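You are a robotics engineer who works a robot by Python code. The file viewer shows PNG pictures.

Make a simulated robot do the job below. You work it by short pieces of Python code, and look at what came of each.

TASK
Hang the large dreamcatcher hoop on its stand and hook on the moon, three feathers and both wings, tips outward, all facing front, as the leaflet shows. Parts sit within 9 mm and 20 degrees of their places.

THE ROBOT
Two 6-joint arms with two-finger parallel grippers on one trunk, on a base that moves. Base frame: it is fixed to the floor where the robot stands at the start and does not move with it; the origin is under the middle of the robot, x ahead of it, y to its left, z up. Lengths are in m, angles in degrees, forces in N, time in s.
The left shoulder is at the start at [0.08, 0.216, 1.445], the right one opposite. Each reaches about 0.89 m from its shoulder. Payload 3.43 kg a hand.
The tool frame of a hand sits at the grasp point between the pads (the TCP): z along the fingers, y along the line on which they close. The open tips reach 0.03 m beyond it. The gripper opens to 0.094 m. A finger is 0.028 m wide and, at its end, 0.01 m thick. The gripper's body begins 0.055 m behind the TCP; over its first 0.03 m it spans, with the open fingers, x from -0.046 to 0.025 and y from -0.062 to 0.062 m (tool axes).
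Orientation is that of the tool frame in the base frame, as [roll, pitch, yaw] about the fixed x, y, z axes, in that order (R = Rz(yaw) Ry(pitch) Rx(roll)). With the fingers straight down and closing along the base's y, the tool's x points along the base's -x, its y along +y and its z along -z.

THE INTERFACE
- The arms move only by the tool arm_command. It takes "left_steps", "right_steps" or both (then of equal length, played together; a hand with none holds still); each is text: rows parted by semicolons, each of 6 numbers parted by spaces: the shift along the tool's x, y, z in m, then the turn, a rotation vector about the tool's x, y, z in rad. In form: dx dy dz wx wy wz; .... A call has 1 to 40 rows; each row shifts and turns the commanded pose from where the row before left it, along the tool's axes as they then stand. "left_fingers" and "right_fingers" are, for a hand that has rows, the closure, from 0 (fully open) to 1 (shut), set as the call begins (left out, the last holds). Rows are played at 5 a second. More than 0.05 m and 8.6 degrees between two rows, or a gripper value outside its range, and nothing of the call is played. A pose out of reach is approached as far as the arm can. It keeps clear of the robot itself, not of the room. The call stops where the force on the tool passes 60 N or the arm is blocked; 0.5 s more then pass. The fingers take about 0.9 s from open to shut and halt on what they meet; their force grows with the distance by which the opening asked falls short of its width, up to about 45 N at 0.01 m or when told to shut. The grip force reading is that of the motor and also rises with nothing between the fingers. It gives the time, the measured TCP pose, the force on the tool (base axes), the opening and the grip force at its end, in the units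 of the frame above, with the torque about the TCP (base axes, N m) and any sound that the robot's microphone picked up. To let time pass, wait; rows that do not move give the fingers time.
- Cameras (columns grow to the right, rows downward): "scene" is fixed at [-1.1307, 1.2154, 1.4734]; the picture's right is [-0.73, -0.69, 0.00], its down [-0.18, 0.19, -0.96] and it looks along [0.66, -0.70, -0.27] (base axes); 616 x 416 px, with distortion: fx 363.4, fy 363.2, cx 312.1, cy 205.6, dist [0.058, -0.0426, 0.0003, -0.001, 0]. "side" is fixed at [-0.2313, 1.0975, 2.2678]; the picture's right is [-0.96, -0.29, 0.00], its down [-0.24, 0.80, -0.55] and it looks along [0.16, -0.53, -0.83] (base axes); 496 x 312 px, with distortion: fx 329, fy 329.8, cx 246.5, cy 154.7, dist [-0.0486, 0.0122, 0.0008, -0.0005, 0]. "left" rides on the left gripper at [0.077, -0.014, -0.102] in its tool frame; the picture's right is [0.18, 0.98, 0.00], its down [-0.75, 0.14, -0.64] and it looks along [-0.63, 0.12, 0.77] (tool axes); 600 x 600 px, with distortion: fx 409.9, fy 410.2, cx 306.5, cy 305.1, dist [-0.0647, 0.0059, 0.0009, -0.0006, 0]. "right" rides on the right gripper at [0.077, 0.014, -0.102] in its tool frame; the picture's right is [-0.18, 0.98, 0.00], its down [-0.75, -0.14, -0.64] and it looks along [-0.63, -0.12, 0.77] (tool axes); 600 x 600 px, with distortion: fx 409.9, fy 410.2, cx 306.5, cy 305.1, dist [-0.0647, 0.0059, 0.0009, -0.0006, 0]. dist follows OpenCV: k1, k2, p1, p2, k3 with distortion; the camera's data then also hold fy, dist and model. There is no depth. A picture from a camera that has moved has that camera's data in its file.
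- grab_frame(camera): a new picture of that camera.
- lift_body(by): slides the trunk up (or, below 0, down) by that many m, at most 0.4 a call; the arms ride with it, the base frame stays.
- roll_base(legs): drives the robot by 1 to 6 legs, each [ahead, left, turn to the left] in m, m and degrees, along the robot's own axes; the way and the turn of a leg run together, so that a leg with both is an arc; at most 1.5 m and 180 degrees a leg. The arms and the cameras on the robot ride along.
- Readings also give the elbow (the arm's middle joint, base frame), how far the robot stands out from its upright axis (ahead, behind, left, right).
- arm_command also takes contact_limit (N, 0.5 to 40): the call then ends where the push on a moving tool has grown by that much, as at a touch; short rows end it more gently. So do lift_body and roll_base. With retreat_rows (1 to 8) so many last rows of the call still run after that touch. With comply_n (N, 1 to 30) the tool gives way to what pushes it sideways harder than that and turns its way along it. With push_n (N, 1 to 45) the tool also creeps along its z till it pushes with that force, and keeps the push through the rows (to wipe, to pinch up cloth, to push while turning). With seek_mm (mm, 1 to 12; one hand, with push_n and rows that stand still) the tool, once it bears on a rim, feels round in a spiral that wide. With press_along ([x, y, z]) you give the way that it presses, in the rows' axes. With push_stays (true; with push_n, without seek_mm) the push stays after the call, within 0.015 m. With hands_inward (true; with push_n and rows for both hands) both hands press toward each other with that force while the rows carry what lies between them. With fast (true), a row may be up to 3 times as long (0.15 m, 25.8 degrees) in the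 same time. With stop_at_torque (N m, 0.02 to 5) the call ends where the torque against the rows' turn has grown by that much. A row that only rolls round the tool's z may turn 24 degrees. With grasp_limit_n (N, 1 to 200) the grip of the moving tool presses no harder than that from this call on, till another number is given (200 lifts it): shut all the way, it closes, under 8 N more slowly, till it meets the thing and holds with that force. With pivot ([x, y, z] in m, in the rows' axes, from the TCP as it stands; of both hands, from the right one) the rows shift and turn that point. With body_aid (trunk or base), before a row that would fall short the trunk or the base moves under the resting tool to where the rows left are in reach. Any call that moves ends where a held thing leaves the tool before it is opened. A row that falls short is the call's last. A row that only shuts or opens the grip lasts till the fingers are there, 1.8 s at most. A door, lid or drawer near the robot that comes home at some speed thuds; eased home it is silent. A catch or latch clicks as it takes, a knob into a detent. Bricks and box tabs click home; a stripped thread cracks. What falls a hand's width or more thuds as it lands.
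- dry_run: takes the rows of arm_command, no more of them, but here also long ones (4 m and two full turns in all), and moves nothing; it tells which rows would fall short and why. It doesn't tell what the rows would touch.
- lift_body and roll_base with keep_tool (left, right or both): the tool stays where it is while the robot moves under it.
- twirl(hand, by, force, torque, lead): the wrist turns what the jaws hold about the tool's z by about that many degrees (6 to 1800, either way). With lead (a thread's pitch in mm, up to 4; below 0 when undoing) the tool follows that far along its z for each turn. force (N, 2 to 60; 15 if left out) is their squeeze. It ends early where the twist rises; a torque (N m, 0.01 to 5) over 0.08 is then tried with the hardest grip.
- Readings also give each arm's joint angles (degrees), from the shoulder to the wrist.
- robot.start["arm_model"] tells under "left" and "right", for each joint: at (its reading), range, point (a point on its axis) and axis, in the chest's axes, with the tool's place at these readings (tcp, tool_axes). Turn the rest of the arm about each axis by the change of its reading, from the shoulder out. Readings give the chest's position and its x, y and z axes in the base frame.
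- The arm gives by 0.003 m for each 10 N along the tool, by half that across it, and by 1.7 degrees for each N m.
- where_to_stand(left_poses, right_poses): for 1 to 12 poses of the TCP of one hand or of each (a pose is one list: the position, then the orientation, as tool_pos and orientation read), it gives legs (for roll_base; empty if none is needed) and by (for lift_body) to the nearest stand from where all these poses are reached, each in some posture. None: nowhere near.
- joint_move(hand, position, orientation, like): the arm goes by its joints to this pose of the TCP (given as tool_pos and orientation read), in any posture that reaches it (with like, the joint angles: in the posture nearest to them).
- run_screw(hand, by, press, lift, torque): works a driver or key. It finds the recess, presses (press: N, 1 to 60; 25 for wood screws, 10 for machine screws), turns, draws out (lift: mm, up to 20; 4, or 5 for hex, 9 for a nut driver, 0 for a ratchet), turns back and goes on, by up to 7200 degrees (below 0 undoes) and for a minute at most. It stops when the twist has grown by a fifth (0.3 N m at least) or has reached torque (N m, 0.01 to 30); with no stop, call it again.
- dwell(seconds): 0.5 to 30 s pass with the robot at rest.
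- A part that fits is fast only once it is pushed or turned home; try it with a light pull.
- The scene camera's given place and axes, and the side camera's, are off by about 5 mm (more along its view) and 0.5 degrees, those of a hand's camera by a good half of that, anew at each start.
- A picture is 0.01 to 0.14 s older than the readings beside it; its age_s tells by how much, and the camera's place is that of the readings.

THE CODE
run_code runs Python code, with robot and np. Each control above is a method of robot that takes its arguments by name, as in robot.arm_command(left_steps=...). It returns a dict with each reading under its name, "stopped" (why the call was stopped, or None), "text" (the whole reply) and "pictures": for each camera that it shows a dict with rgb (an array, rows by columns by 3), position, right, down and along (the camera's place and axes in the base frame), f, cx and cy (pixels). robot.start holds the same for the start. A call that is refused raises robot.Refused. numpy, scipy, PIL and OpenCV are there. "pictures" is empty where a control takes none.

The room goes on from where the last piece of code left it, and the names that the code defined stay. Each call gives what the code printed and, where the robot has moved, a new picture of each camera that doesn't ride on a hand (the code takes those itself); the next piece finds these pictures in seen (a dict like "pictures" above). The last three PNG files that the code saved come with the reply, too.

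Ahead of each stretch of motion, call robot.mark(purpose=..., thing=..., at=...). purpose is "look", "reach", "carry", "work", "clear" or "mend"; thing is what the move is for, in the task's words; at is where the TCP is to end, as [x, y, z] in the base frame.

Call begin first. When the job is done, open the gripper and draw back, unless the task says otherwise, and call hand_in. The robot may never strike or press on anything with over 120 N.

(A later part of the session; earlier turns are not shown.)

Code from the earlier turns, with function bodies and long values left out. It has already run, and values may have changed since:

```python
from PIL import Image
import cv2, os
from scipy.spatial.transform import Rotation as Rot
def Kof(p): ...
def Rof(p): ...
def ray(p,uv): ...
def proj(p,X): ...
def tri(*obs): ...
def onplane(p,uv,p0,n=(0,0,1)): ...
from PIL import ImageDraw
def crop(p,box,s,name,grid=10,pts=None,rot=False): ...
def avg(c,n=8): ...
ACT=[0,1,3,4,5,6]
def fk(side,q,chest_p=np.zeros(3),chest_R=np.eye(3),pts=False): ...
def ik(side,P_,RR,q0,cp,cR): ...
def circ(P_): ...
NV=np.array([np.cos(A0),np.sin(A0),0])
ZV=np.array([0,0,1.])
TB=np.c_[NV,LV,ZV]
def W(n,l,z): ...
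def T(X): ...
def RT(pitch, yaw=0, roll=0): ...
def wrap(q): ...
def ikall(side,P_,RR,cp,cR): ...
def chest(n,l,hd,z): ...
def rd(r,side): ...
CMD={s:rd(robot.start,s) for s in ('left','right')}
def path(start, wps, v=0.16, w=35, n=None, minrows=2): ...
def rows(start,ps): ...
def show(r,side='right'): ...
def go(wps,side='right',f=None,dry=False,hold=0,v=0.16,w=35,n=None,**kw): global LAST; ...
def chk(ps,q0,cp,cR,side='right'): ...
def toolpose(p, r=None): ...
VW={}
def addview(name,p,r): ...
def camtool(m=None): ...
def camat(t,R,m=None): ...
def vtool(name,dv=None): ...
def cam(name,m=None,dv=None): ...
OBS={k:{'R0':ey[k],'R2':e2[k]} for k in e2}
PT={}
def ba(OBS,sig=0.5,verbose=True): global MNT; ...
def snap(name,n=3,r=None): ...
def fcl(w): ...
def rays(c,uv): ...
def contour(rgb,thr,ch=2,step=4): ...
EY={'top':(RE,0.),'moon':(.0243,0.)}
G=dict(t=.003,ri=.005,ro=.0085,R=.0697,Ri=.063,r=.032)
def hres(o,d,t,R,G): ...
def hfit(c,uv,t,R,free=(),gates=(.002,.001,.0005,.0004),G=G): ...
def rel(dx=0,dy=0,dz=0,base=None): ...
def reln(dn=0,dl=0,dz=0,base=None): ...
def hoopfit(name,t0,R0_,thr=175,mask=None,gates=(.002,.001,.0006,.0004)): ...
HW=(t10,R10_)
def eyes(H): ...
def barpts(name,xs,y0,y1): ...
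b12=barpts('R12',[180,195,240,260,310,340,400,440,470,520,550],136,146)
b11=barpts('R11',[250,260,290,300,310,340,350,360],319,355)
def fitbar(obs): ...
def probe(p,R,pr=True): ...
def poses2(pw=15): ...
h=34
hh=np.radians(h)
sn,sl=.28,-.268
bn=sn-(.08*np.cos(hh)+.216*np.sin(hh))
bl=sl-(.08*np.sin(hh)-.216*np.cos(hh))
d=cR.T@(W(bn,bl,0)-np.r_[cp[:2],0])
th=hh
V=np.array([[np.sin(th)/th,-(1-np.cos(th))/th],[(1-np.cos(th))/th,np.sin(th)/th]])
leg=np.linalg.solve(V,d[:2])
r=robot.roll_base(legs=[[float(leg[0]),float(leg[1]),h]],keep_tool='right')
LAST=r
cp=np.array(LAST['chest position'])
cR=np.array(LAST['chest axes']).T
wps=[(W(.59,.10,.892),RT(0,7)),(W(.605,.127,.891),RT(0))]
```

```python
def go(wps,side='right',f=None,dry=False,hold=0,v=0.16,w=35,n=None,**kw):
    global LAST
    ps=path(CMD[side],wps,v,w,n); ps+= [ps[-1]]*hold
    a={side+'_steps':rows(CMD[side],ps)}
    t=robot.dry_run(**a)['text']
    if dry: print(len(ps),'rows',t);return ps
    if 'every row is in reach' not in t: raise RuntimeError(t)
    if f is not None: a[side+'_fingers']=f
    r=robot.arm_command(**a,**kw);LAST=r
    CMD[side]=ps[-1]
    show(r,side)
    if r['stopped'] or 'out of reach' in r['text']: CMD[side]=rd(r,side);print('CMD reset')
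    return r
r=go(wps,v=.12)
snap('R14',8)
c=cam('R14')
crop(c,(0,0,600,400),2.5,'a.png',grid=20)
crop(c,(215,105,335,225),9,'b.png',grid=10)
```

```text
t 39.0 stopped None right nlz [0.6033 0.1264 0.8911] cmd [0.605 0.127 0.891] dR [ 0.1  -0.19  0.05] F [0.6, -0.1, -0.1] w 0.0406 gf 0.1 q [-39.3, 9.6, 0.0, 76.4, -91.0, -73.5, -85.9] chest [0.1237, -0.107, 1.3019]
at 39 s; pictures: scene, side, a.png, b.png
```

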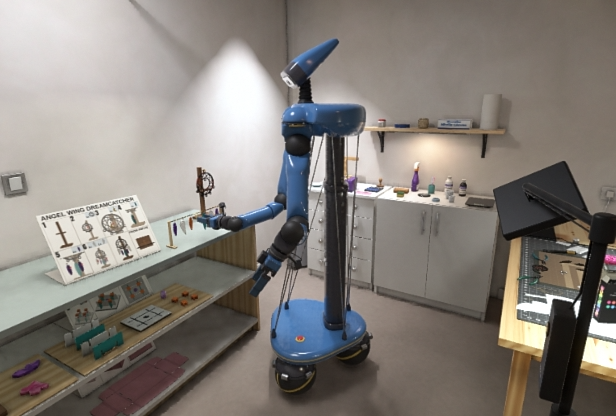

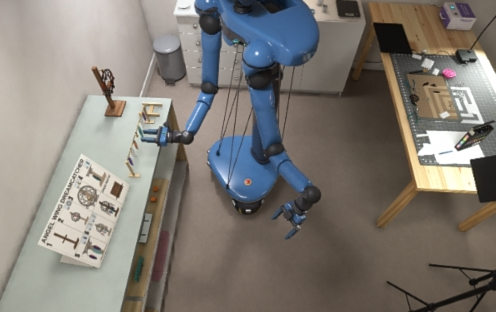

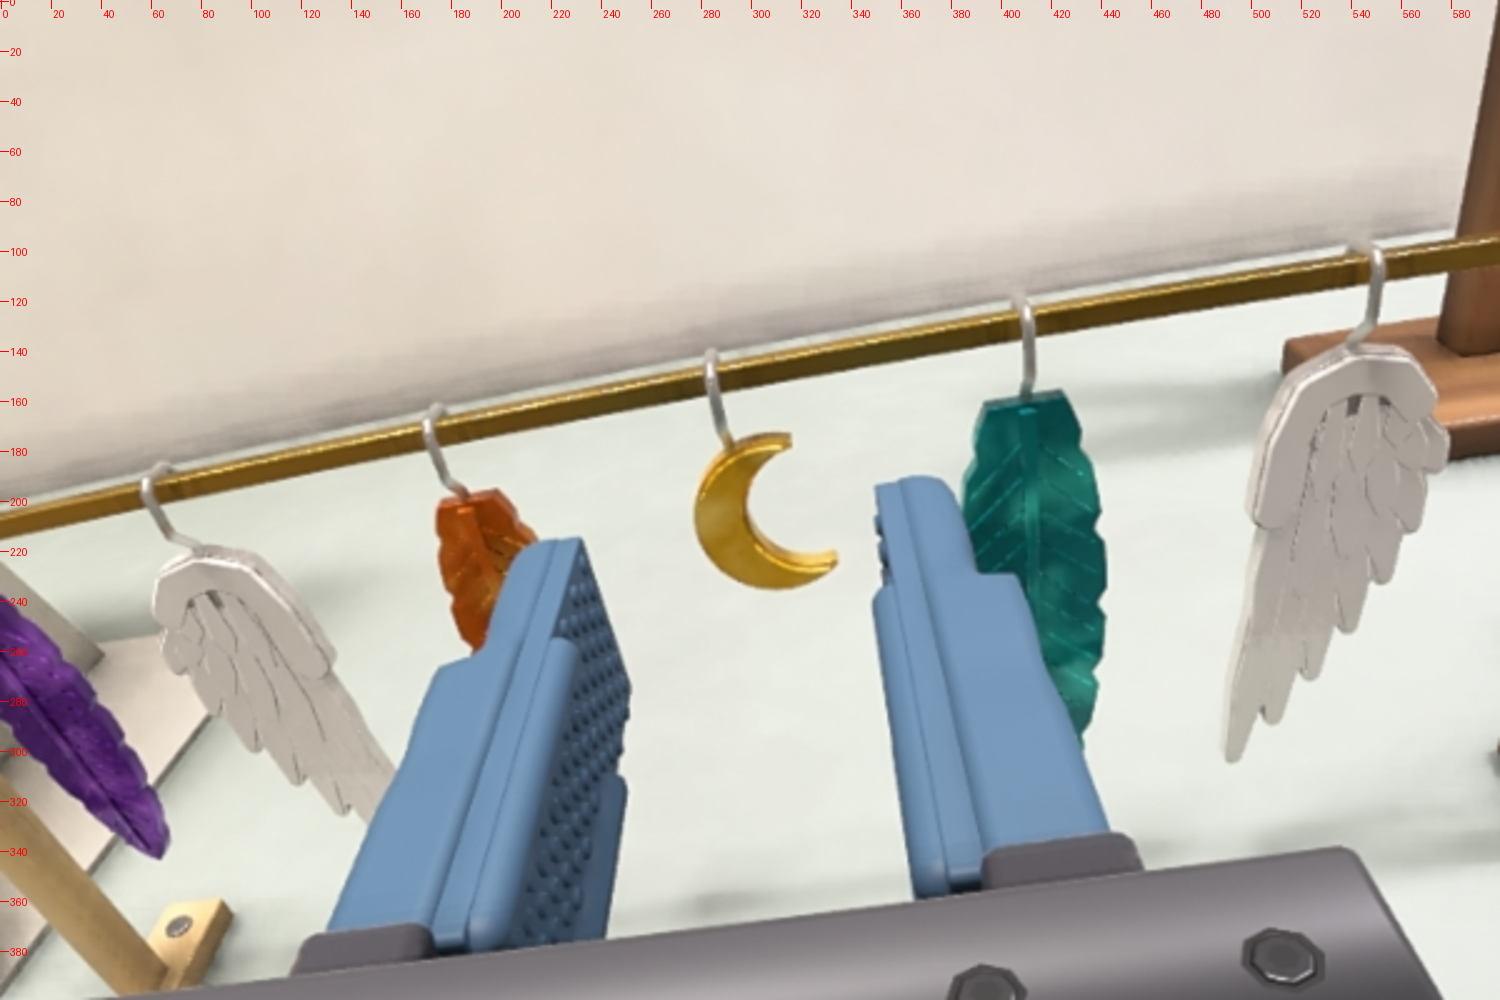

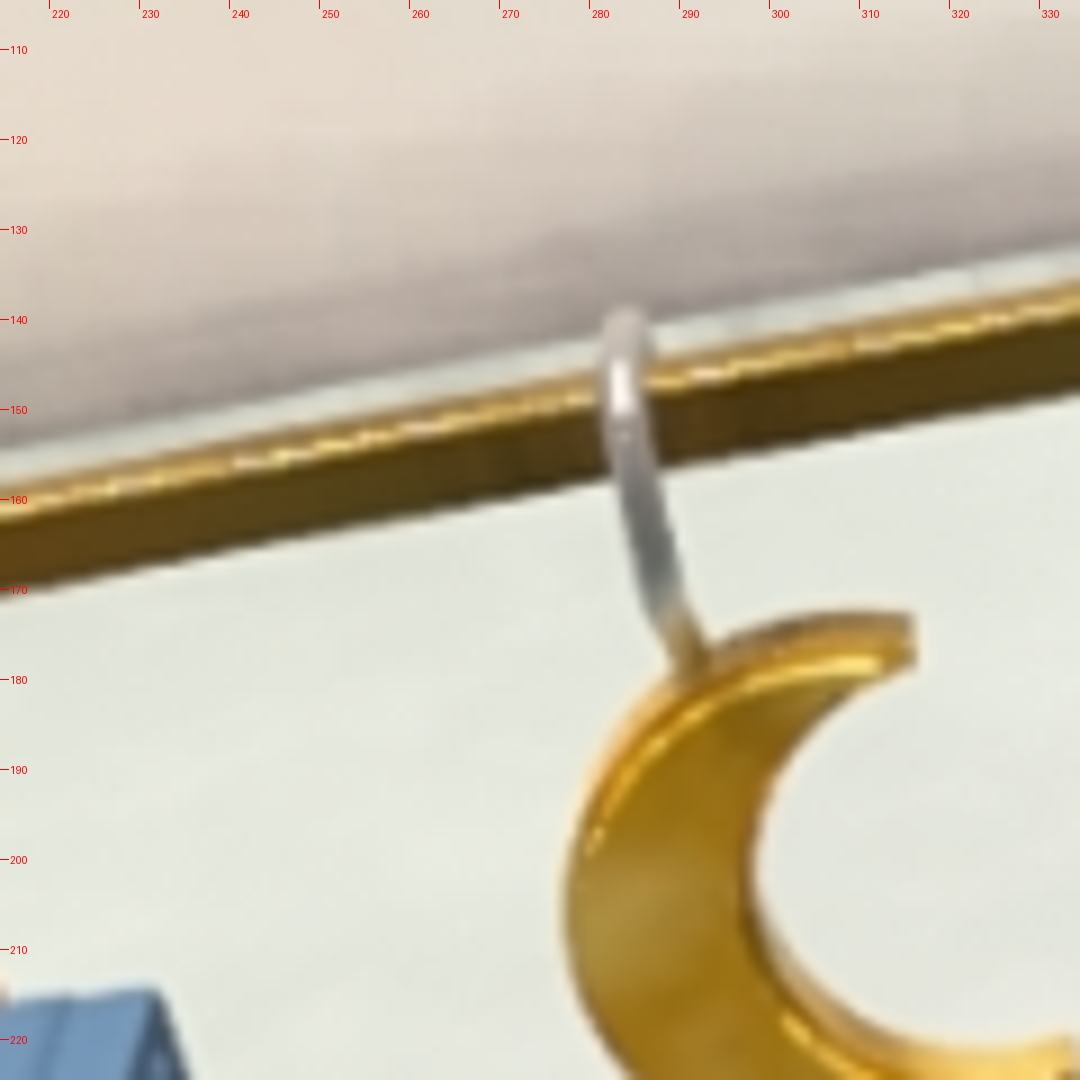

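```python
OB2={'moon base':{'R12':(218,156.5),'R14':(291.3,178)},
'horn1':{'R12':(233.5,157),'R13':(235.5,160.5),'R14':(316,175.5),'R11':(288.3,339.5)},
'horn2':{'R12':(250.5,195),'R13':(253,199.8),'R14':(334,222.5),'R11':(299,361)},
'teal base':{'R12':(287,159.5),'R13':(295,161),'R14':(410,158)},
'wR base':{'R12':(380,165.5),'R13':(398,162.5),'R14':(540,137.5)},
'wR tip':{'R12':(373,305),'R14':(492.5,303)},
'pL tip':{'R12':(123,230),'R13':(107.5,243),'R14':(63.5,342)},
'screw':{'R12':(139.5,252.8),'R13':(123.6,267),'R14':(71,369.5)},
'or base':{'R12':(166,155),'R14':(185.5,197)},
'wL base':{'R12':(119,154),'R14':(79,219)}}
OBS.update(OB2);ba(OBS,verbose=False)
for k in OB2: print(k,T(PT[k]),[np.round(proj(cam(v),PT[k])[0]-u,1).tolist() for v,u in OBS[k].items()])
for v in ('R11','R12','R13','R14'): print(v,VW[v]['dv'][:3]*1e3,np.degrees(VW[v]['dv'][3:]))
b14=barpts('R14',[30,110,140,220,250,320,360,460,490],204,109);print(b14.round(1).T)
b13=barpts('R13',[120,180,240,260,330,360,440,480,560],142,136)
BAR=fitbar([('R12',b12),('R11',b11[:5]),('R14',b14),('R13',b13)])
def rectify(c,n0,l0,l1,z0,z1,res=.0002,name=None,grid=.01,slope=0,lref=.1):
    ls=np.arange(l0,l1,-res);zs=np.arange(z1,z0,-res);LL,ZZ=np.meshgrid(ls,zs)
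    X=np.stack([n0+slope*(LL-lref),LL,ZZ],-1).reshape(-1,3)@TB.T;uv=proj(c,X).reshape(*LL.shape,2).astype(np.float32)
    im=Image.fromarray(cv2.remap(np.ascontiguousarray(c['rgb']),uv[...,0],uv[...,1],cv2.INTER_CUBIC));d=ImageDraw.Draw(im,'RGBA')
    for l in np.arange(np.ceil(l1/grid)*grid,l0,grid): x=(l0-l)/res;d.line([(x,0),(x,im.size[1])],fill=(255,0,0,60));d.text((x+2,2),'%.0f'%(l*1e3),fill=(255,0,0))
    for z in np.arange(np.ceil(z0/grid)*grid,z1,grid): y=(z1-z)/res;d.line([(0,y),(im.size[0],y)],fill=(255,0,0,60));d.text((2,y+2),'%.0f'%(z*1e3),fill=(255,0,0))
    if name: im.save(name)
    return im
rectify(cam('R14'),BAR[0],.30,0,.80,.925,.00018,'a.png',slope=BAR[2])
rectify(cam('R14'),BAR[0],.15,.10,.865,.92,.00006,'b.png',grid=.005,slope=BAR[2])
rectify(cam('R13'),BAR[0],.11,-.04,.795,.925,.00014,'c.png',slope=BAR[2])
```

```text
mount mm [-0.9178  3.555   0.6903] deg [ 0.043  -0.1675 -0.0089] sd [0.594  0.4357 1.0178] pad [-0.1944  0.2262 -0.356 ] cost 18.91874071315455
moon base [0.6614 0.1281 0.9021] [[-0.0, -0.2], [0.0, 0.2]]
horn1 [0.6634 0.1182 0.9009] [[0.3, 0.5], [-0.3, 0.1], [-0.2, -0.7], [0.2, 0.3]]
horn2 [0.6635 0.1141 0.8783] [[0.1, 0.7], [-0.0, 0.3], [-0.1, -1.0], [-0.2, 0.0]]
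teal base [0.6616 0.0804 0.9019] [[-0.1, 0.3], [0.1, -0.4], [0.0, 0.1]]
wR base [0.6612 0.0301 0.9019] [[0.0, -0.2], [0.0, -0.1], [0.1, 0.3]]
wR tip [0.6604 0.0408 0.8196] [[0.1, -0.3], [0.0, 0.2]]
pL tip [0.6632 0.2759 0.8319] [[-0.1, 0.2], [0.0, 0.3], [-0.1, -0.3]]
screw [0.6821 0.3058 0.7903] [[-0.1, 0.1], [0.1, -0.3], [0.0, 0.1]]
or base [0.6616 0.1734 0.9022] [[-0.0, -0.9], [0.1, 0.5]]
wL base [0.6609 0.2233 0.902 ] [[-0.0, -0.7], [0.1, 0.4]]
R11 [-0.3204 -0.1354 -0.3051] [-0.0167  0.0223  0.009 ]
R12 [ 0.5418 -0.2197  0.4235] [ 0.0355  0.0041 -0.0158]
R13 [-0.1192  0.1222  0.2997] [-0.0099 -0.0143  0.0092]
R14 [-0.0529  0.2335 -0.4176] [-0.0025  0.0031 -0.0046]
[[ 30.  110.  140.  220.  250.  320.  360.  460.  490. ]
 [201.8 184.9 178.4 162.6 156.6 143.1 135.7 119.5 115.7]
 [ 13.5  13.6  13.6  13.9  14.   14.6  15.5  14.3  12.5]]
[0.661  0.9137 0.0109 0.0001] [ 0.1 -0.1  0.1 -0.   0.   0.   0.   0.  -0.   0.  -0.1  0.1  0.   0.1 -0.1 -0.2  0.   0.1 -0.1 -0.1 -0.2 -0.4 -0.5 -0.3  0.   0.9 -0.4  0.1  0.1
  0.2  0.1  0.1  0.1  0.   0. ]
at 39 s; pictures: a.png, b.png, c.png
```

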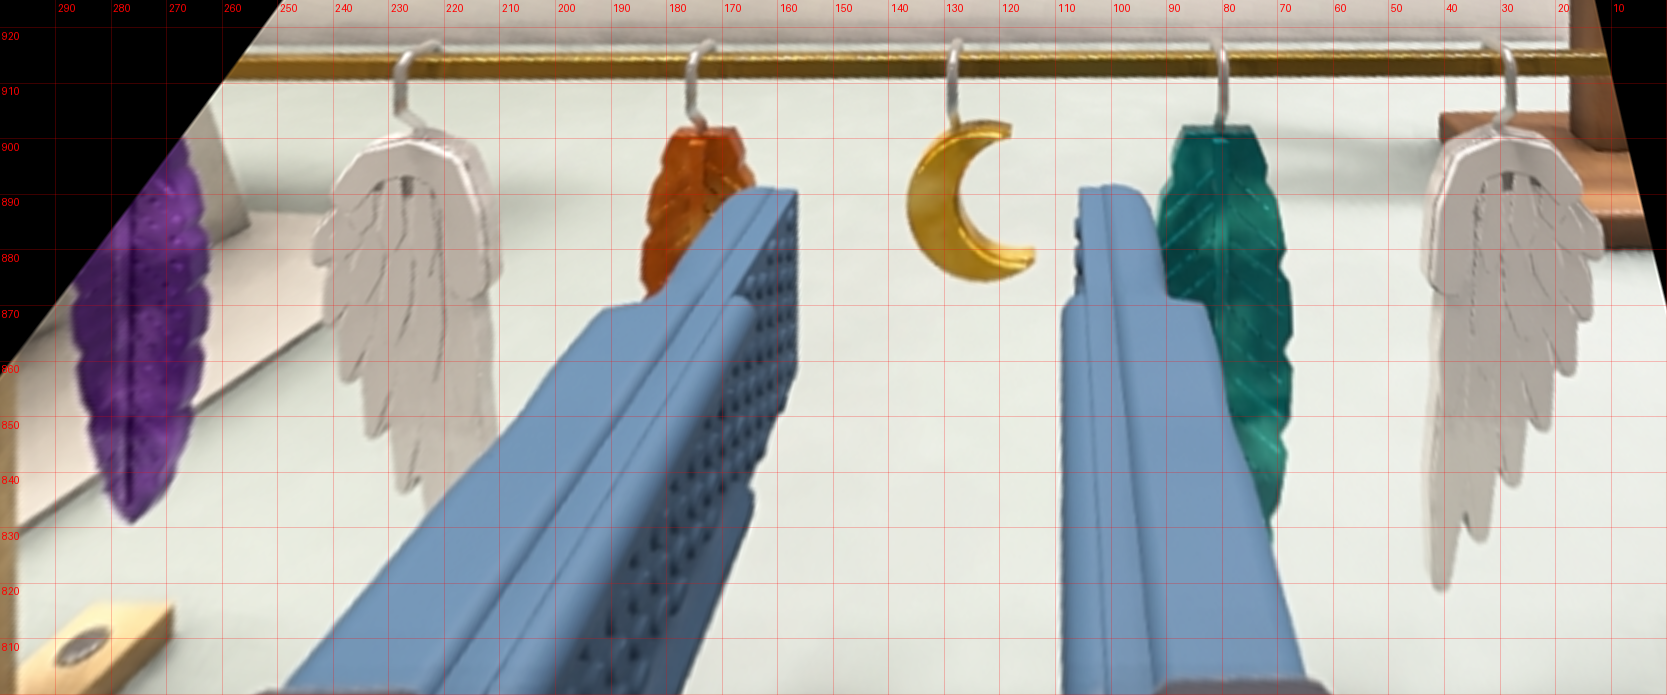

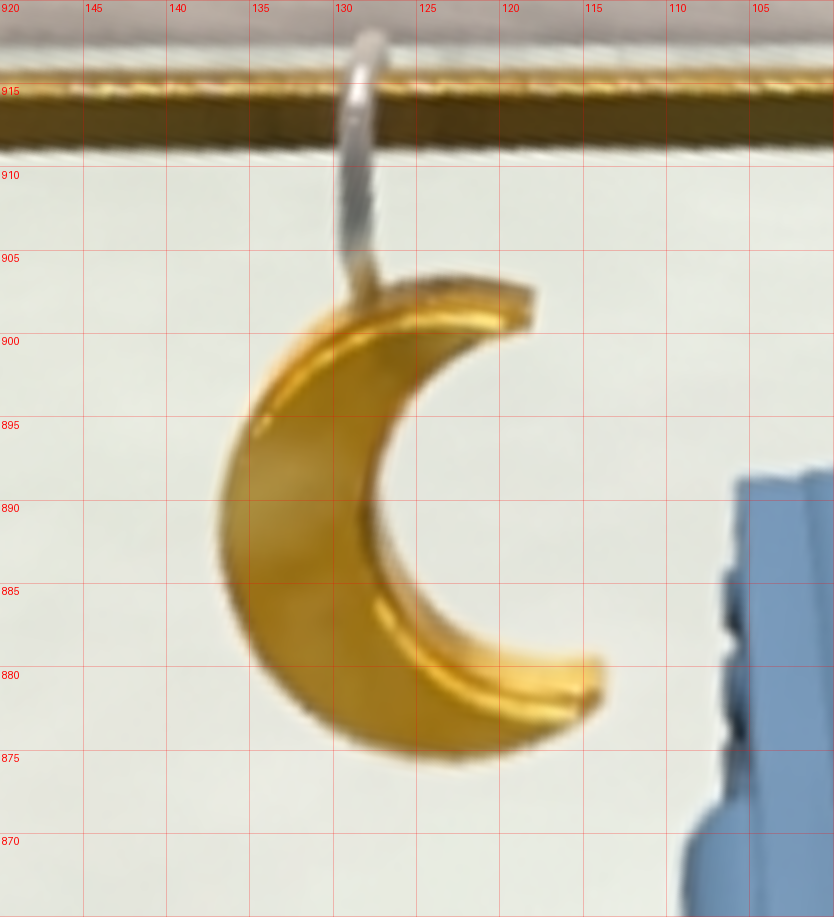

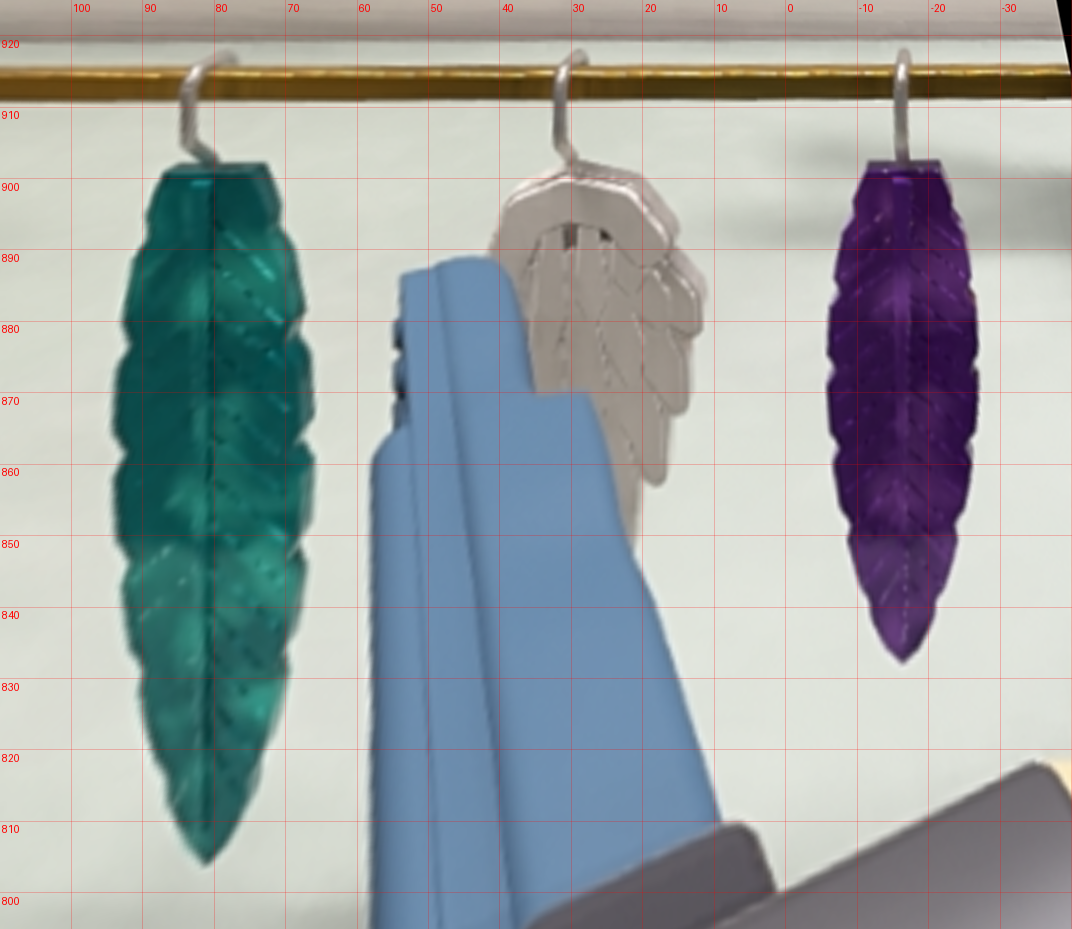

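```python
def aim(P_,R,view,cmd=None):
    t,Rv=vtool(view);c=cmd or VW[view].get('cmd',CMD['right'])
    return (P_+(c[0]-t),c[1]@Rv.T@R)
_snap=snap
def snap(name,n=3,r=None):
    p=_snap(name,n,r);p['cmd']=CMD['right'];p['w']=LAST['right_gripper_width'];return p
VW['R14']['cmd']=CMD['right']
print(T(vtool('R14')[0]))
Rm=RT(0,0,-10.3)
gm=aim(W(.6375,.1265,.8893),Rm,'R14')
robot.mark(purpose='reach',thing='moon',at=gm[0].tolist())
r=go([reln(-.018,base=gm),gm],f=fcl(.031),v=.03,w=15)
snap('R15',6)
c=cam('R15');pp=proj(c,[PT[k] for k in ('moon base','horn1','horn2')])
crop(c,(200,110,400,290),6,'a.png',grid=10,pts=pp)
```

```text
[0.6037 0.1273 0.891 ]
t 41.4 stopped None right nlz [0.6381 0.1267 0.8875] cmd [0.6388 0.1262 0.8893] dR [0.08 0.22 0.03] F [-0.2, 0.2, 1.0] w 0.0317 gf 0.0 q [-34.9, 11.6, 0.0, 72.9, -92.5, -69.2, -94.3] chest [0.1238, -0.1067, 1.3019]
at 41 s; pictures: scene, side, a.png
```

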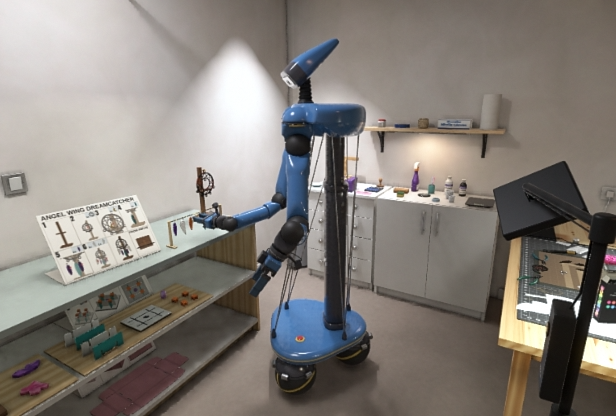

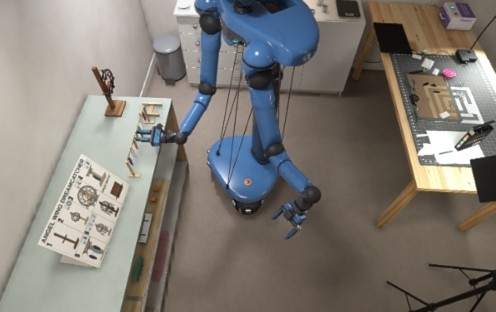

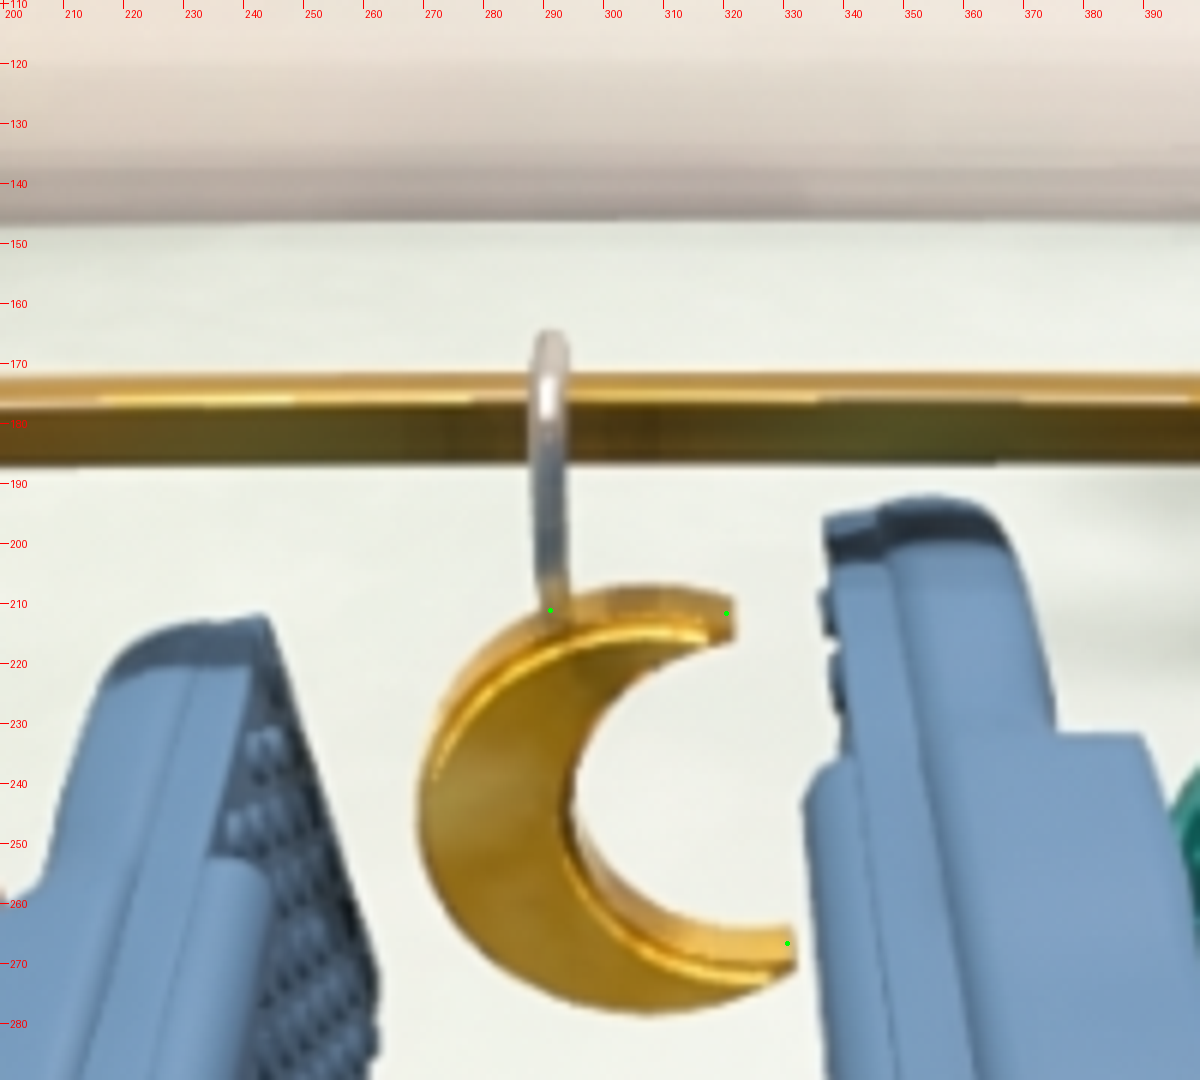

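```python
OBS['moon base']['R15']=(291.7,212);OBS['horn1']['R15']=(321.6,212.5);OBS['horn2']['R15']=(331.8,267)
ba(OBS,verbose=False)
t,R=vtool('R15');print(T(t),VW['R15']['dv'][:3])
for k in ('moon base','horn1','horn2'): print(k,T(PT[k]),(R.T@(PT[k]-t)*1e3).round(1))
c=cam('R15');print('back',(R.T@(onplane(c,(269,246),W(.6622,0,0),NV)-t)*1e3).round(1))
b15=barpts('R15',[60,130,200,240,270,320,360,400,450],181,179);print(b15.round(1).T)
print('bar z',T(onplane(c,(291,179),W(.6613,0,0),NV)))
```

```text
mount mm [-0.8228  3.5438  0.685 ] deg [ 0.0413 -0.1929 -0.0177] sd [0.5773 0.4358 1.0001] pad [-0.1857  0.2431 -0.3405] cost 19.364125774084613
[0.6385 0.1265 0.888 ] [0.     0.0002 0.0001]
moon base [0.6614 0.128  0.9021] [13.9  1.  22.9]
horn1 [0.6632 0.118  0.9009] [11.  10.6 24.7]
horn2 [0.6632 0.1138 0.8785] [-11.9  10.7  24.6]
back [ 1.9 -9.9 23.7]
[[ 60.  130.  200.  240.  270.  320.  360.  400.  450. ]
 [183.  181.3 180.  179.8 179.6 179.4 179.4 180.  180.1]
 [ 15.3  15.4  15.2  15.3  15.2  15.5  15.8  16.3  15.6]]
bar z [0.6613 0.128  0.9136]
at 41 s; pictures: none, as the robot has not moved
```

```python
r=go([rel(0,.0003,0)],f=1.0,n=1,grasp_limit_n=8)
r=go([CMD['right']],n=1) if r['right_gripper_force']<4 else r
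snap('R16',6)
robot.mark(purpose='carry',thing='moon',at=W(.836,-.138,.997).tolist())
r=go([reln(0,0,.005)],v=.02)
snap('R17',8)
a=crop(cam('R16'),(245,140,355,290),7,None,grid=10);b=crop(cam('R17'),(245,140,355,290),7,None,grid=10)
im=Image.new('RGB',(1540,1050));im.paste(a,(0,0));im.paste(b,(770,0));im.save('a.png')
```

```text
t 43.6 stopped None right nlz [0.6378 0.1264 0.8875] cmd [0.6388 0.1259 0.8894] dR [0.07 0.29 0.04] F [-0.5, 0.9, 0.8] w 0.0205 gf 9.5 q [-34.9, 11.6, 0.0, 72.9, -92.6, -69.3, -94.3] chest [0.1237, -0.1069, 1.3019]
t 44.5 stopped None right nlz [0.6383 0.1256 0.892 ] cmd [0.6388 0.1259 0.8944] dR [0.07 0.24 0.03] F [0.3, 0.5, 0.4] w 0.0205 gf 9.7 q [-34.8, 11.4, 0.0, 74.1, -92.2, -69.1, -95.4] chest [0.1237, -0.1068, 1.3019]
at 45 s; pictures: scene, side, a.png
```

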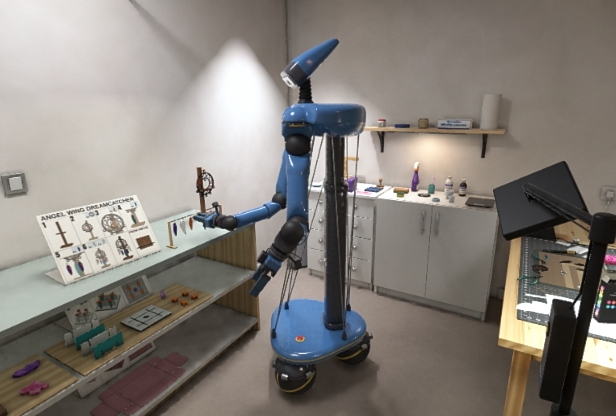

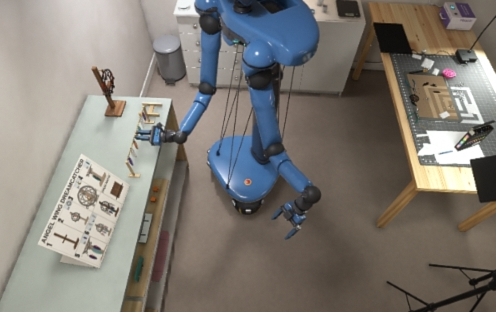

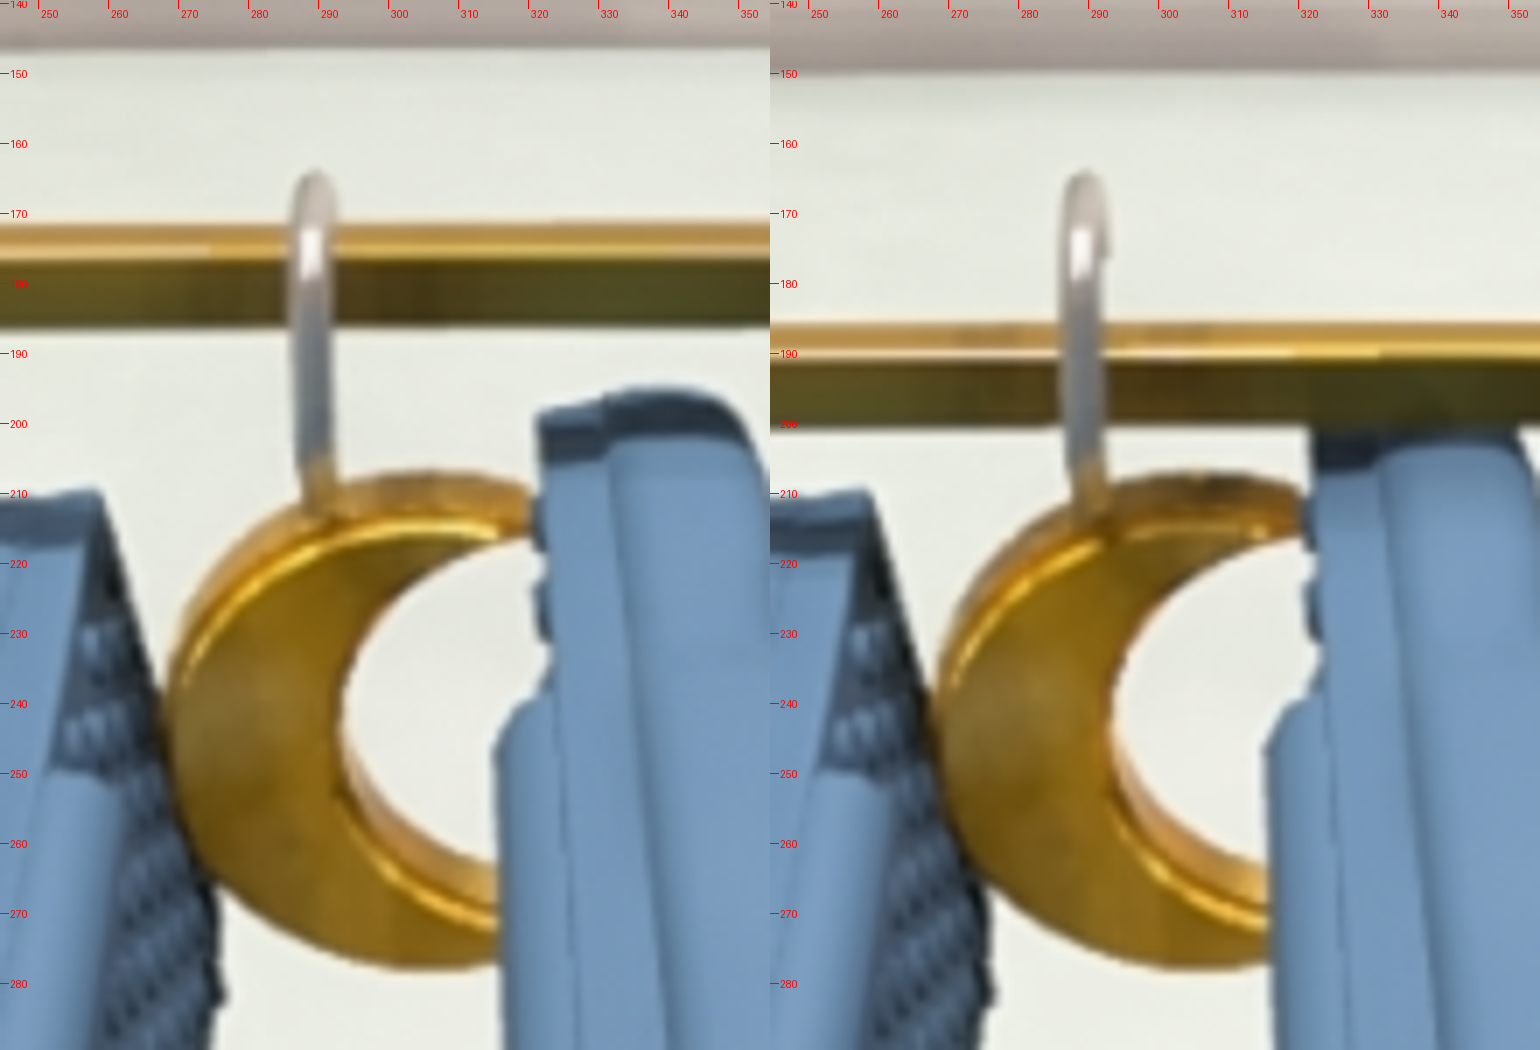

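```python
def chain(name,ref):
    # take the pose of a view from a refined one plus the commanded step
    t,R=vtool(ref);c0=VW[ref]['cmd'];c1=VW[name]['cmd']
    t1=t+(c1[0]-c0[0]);R1=c1[1]@c0[1].T@R
    t0,R0_=VW[name]['tool'];VW[name]['dv']=np.r_[t1-t0,Rot.from_matrix(R1@R0_.T).as_rotvec()]
chain('R16','R15');chain('R17','R15')
t,R=vtool('R16');Hw=onplane(cam('R16'),(289.4,179.0),W(.6613,0,0),NV);HK=R.T@(Hw-t);print(T(Hw),HK)
PROF=np.array([(0,-11.5),(-5,-6.3),(-4.9,1),(-3.3,3),(3,3),(4.9,.8),(4.9,-1)])*1e-3
def hookpts(Hw,nv=NV,zv=ZV): return np.array([Hw+nv*a+zv*b for a,b in PROF])
crop(cam('R17'),(260,150,320,220),14,'a.png',pts=proj(cam('R16'),hookpts(Hw)))
E=eyes(HW)['moon']
pre=aim(E+W(-.025,0,-.001)-Rm@HK,Rm,'R17');print(T(pre[0]))
p0=CMD['right']
r=go([reln(-.014)],v=.025,contact_limit=2.5)
if not r['stopped']:
    wps=[(W(.608,.122,.905),p0[1]),(W(.618,.07,.985),p0[1]),(W(.71,-.06,1.008),p0[1]),reln(-.03,0,0,base=pre),pre]
    r=go(wps,v=.16)
    snap('R18',6)
    crop(cam('R18'),(0,0,600,400),2.5,'b.png',grid=20)
```

```text
[0.6613 0.1282 0.9137] [0.0254 0.0026 0.0229]
[ 0.8116 -0.1386  1.0028]
t 45.8 stopped None right nlz [0.6224 0.1273 0.8929] cmd [0.6248 0.1259 0.8944] dR [ 0.07  0.26 -0.06] F [0.2, -0.1, 0.6] w 0.0205 gf 9.8 q [-36.7, 10.6, 0.0, 75.2, -91.9, -71.0, -95.7] chest [0.1238, -0.1068, 1.3019]
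t 49.3 stopped None right nlz [ 0.8103 -0.1389  1.0019] cmd [ 0.8116 -0.1386  1.0028] dR [-0.25  0.18 -0.25] F [0.1, -0.4, -0.8] w 0.0205 gf 9.5 q [12.3, -0.4, 0.0, 108.4, -53.0, -28.3, -141.2] chest [0.1237, -0.1069, 1.3019]
at 49 s; pictures: scene, side, a.png, b.png
```

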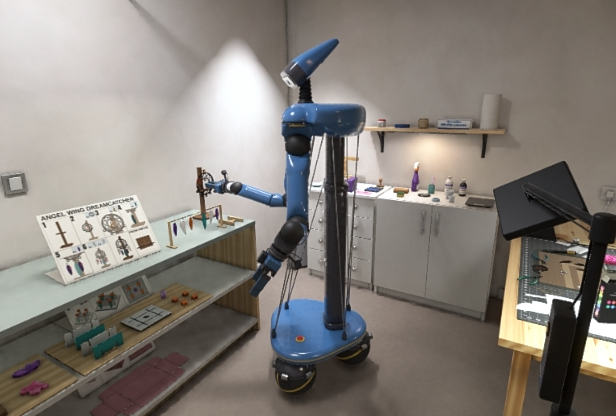

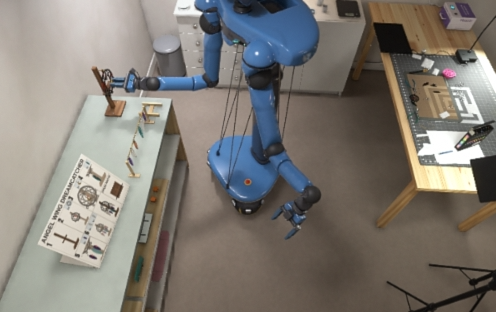

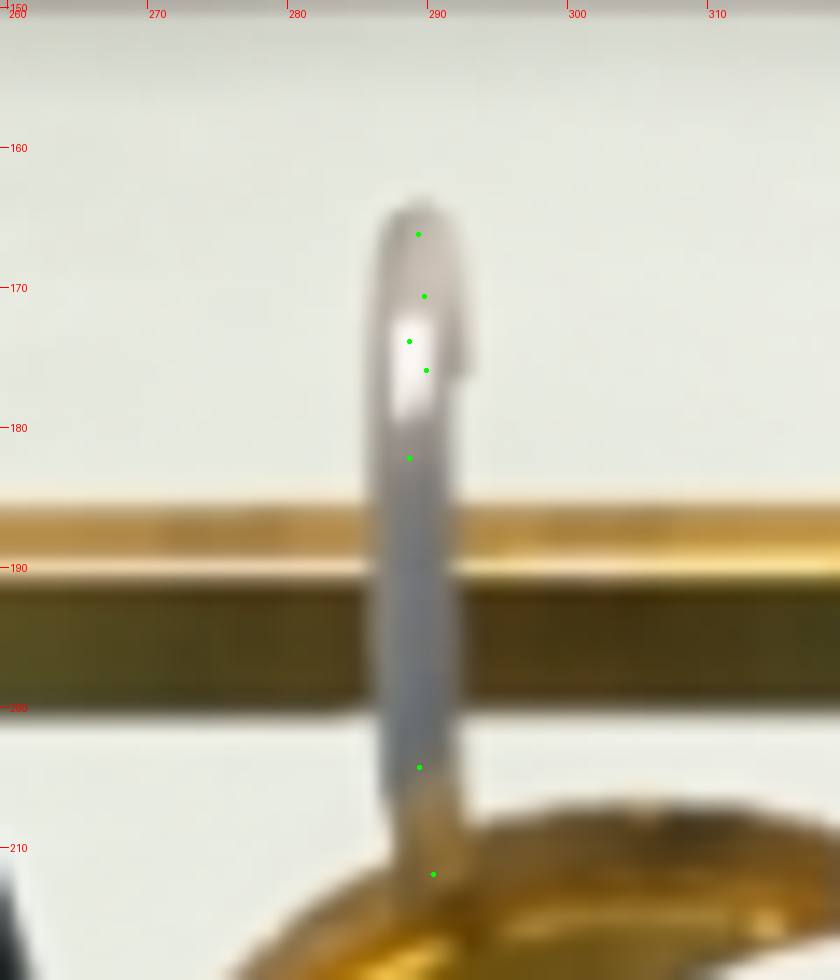

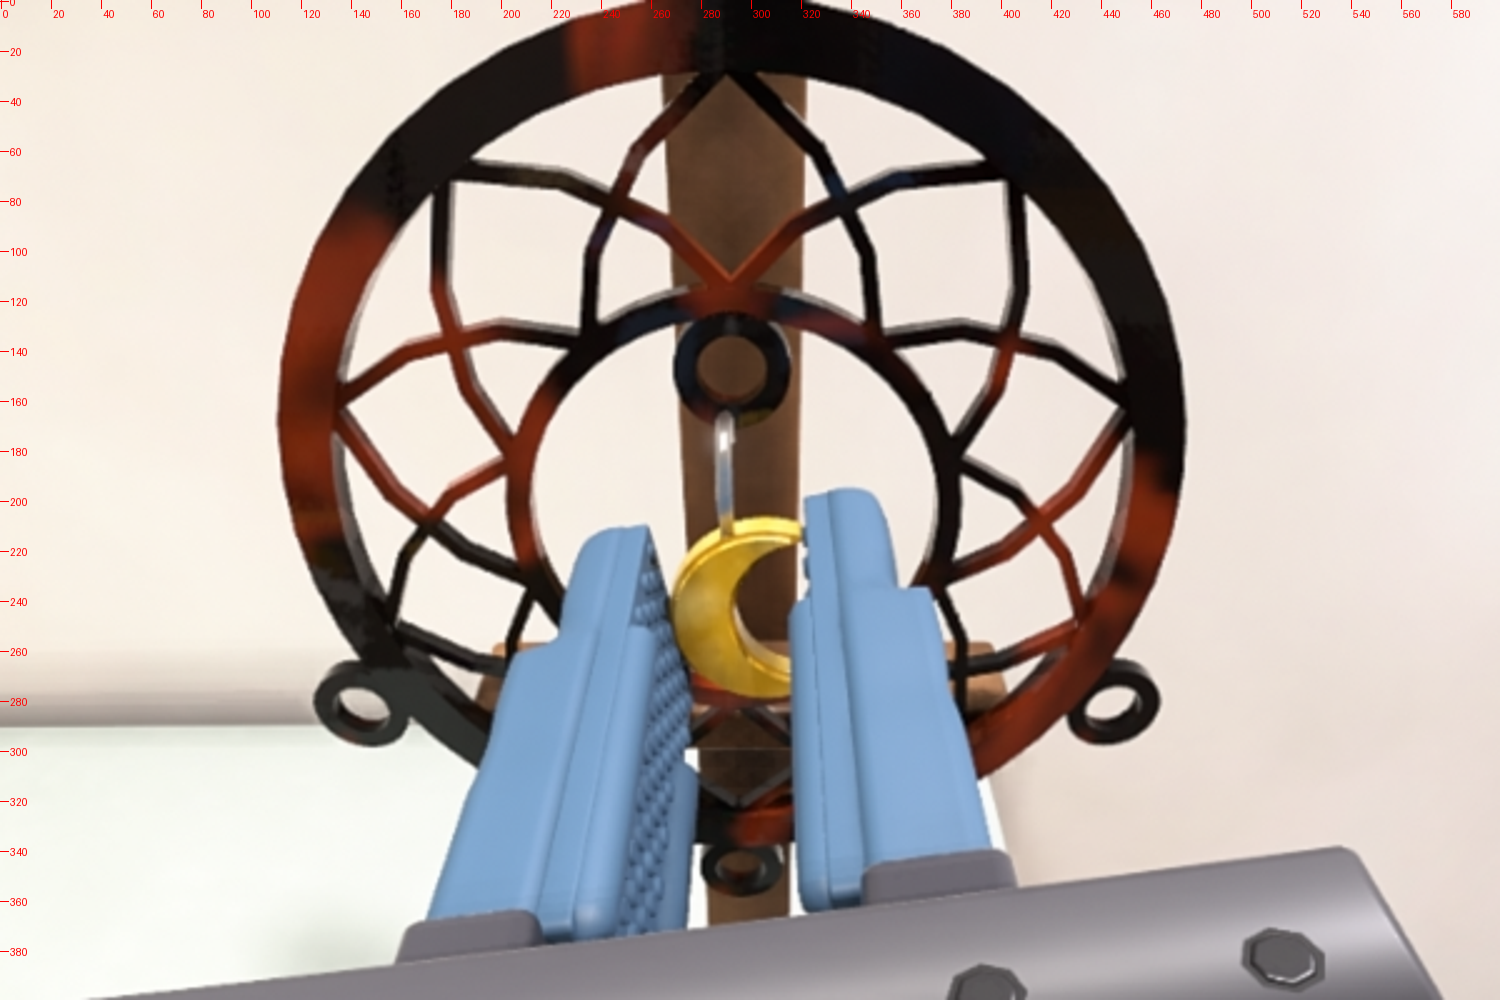

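```python
def offs(name,key,HK,H0=None,**kw):
    H0=H0 or HW
    th,Rh,used=hoopfit(name,*H0,**kw);t,R=vtool(name);E=eyes((th,Rh))[key];d=T(E-(t+R@HK))
    print('eyelet',T(E),'minus hook ref (mm n,l,z)',(d*1e3).round(2));return d,(th,Rh),used
def hoopdraw(H):
    a=np.linspace(0,2*np.pi,24,endpoint=False);o=[]
    for k,e in EY.items():
        for s,r_ in ((-1,G['ri']),(1,G['ri'])): o+=list(H[0]+np.c_[e[0]+r_*np.cos(a),e[1]+r_*np.sin(a),a*0+s*G['t']/2]@H[1].T)
    return np.array(o)
d,H18,used=offs('R18','moon',HK)
c=cam('R18');t,R=vtool('R18')
crop(c,(255,115,330,220),10,'a.png',pts=np.vstack([proj(c,hoopdraw(H18)),proj(c,hookpts(t+R@HK))]))
crop(c,(100,0,490,380),3,'b.png',grid=20,pts=used[::3])
```

```text
R18 hoop [ 0.8589 -0.1374  1.0042] rot [0.06 0.47 0.19] sd 0.15 [  0   0   0  29  45  71   0   4   0  16   0   0  31  66 621 459 249]
eyelet [ 0.8587 -0.1375  1.0285] minus hook ref (mm n,l,z) [25.36 -0.4   1.39]
at 49 s; pictures: a.png, b.png
```

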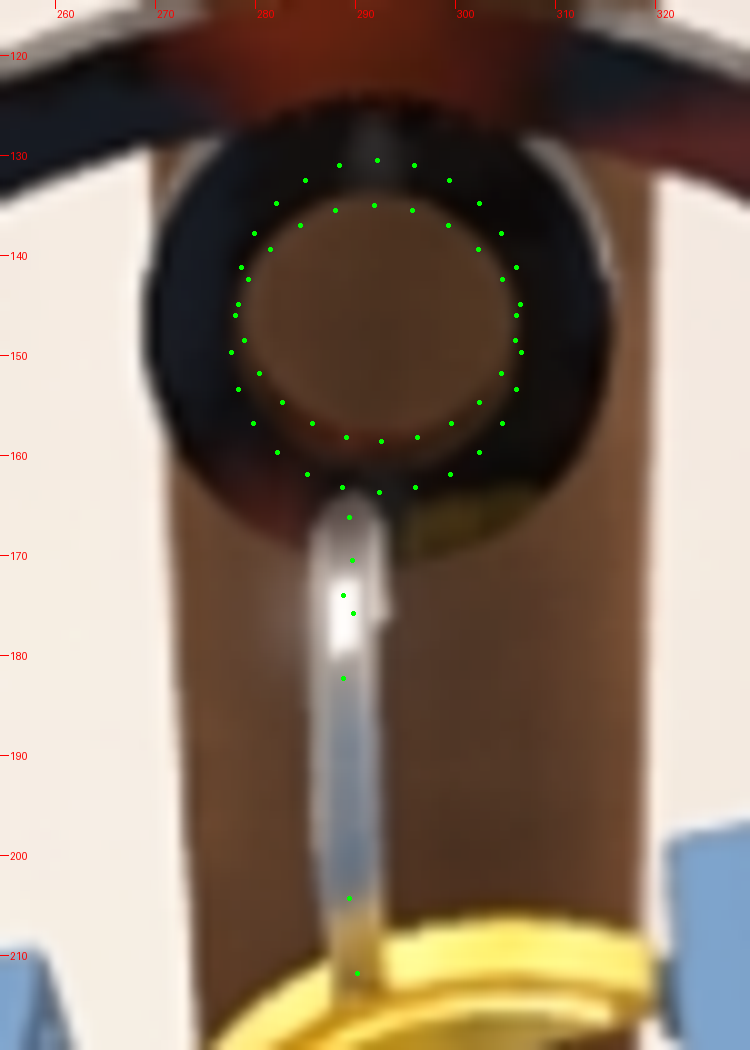

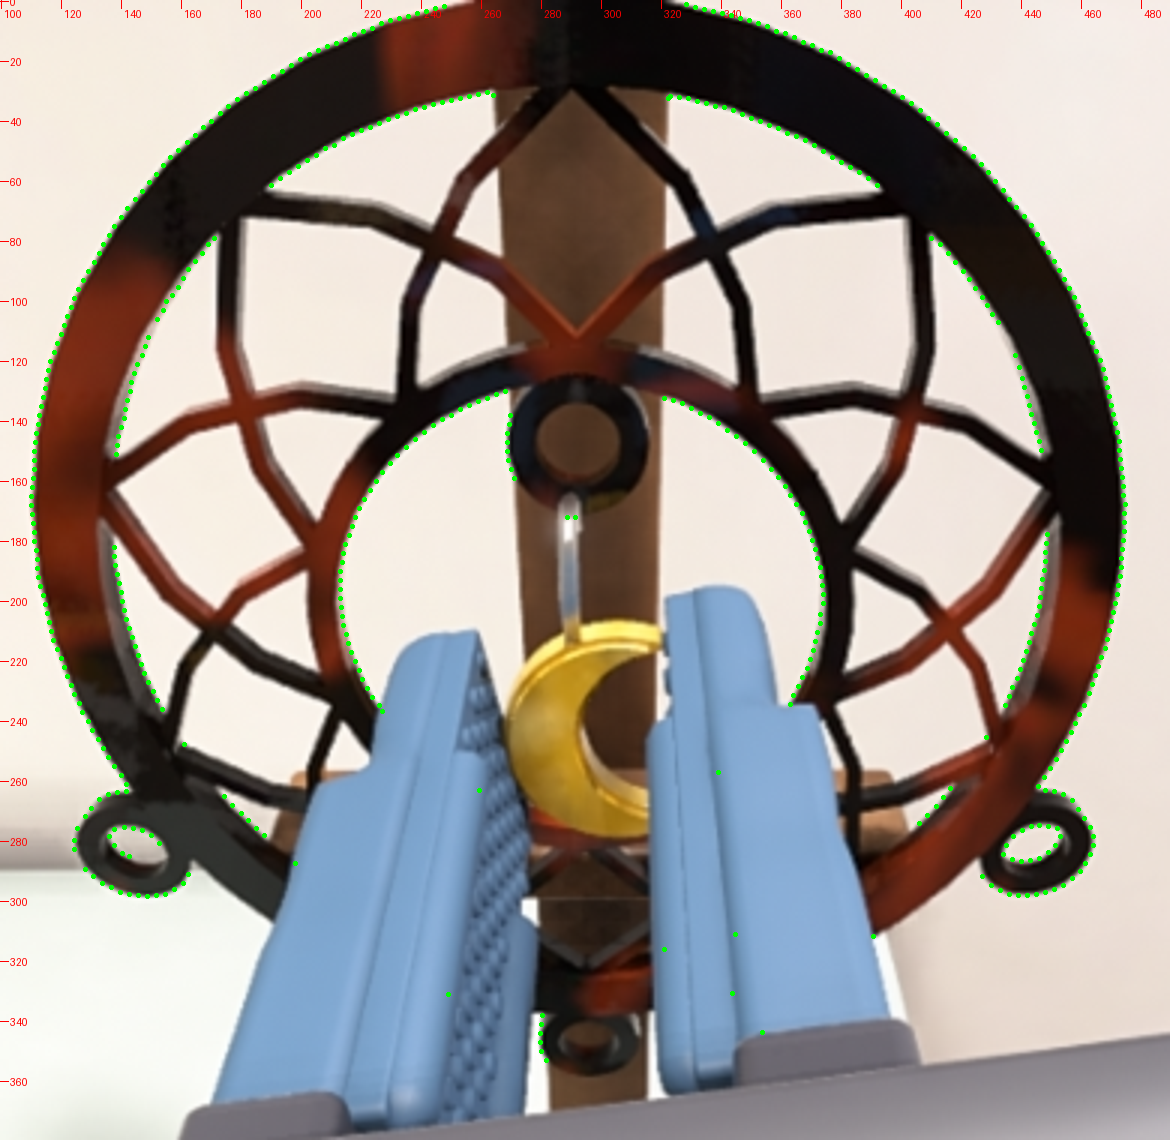

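```python
robot.mark(purpose='carry',thing='moon',at=reln(d[0],d[1],d[2]-.007)[0].tolist())
r=go([reln(.010,d[1],d[2]-.0009),reln(d[0]-.0002,d[1],d[2]-.0009)],v=.03)
snap('R19',6)
d2,H19,used=offs('R19','moon',HK,H18)
c=cam('R19');t,R=vtool('R19')
a=crop(c,(250,135,335,235),10,None);b=crop(c,(100,0,490,390),2.56,None,grid=20)
im=Image.new('RGB',(1850,1000));im.paste(a,(0,0));im.paste(b,(850,0));im.save('a.png')
```

```text
t 50.9 stopped None right nlz [ 0.8343 -0.1374  1.0011] cmd [ 0.8367 -0.139   1.0033] dR [-0.25  0.18 -0.25] F [-0.1, 0.4, -0.5] w 0.0205 gf 9.2 q [13.7, 3.1, 0.0, 104.4, -51.8, -26.9, -142.0] chest [0.1238, -0.1068, 1.3019]
R19 hoop [ 0.8593 -0.1368  1.0043] rot [-0.31  0.46  0.17] sd 0.153 [  0   0   0  30  38  75   0   0   0   0   0   2  26  69 681 503 250]
eyelet [ 0.8591 -0.1369  1.0286] minus hook ref (mm n,l,z) [ 1.38 -0.52  1.44]
at 51 s; pictures: scene, side, a.png
```

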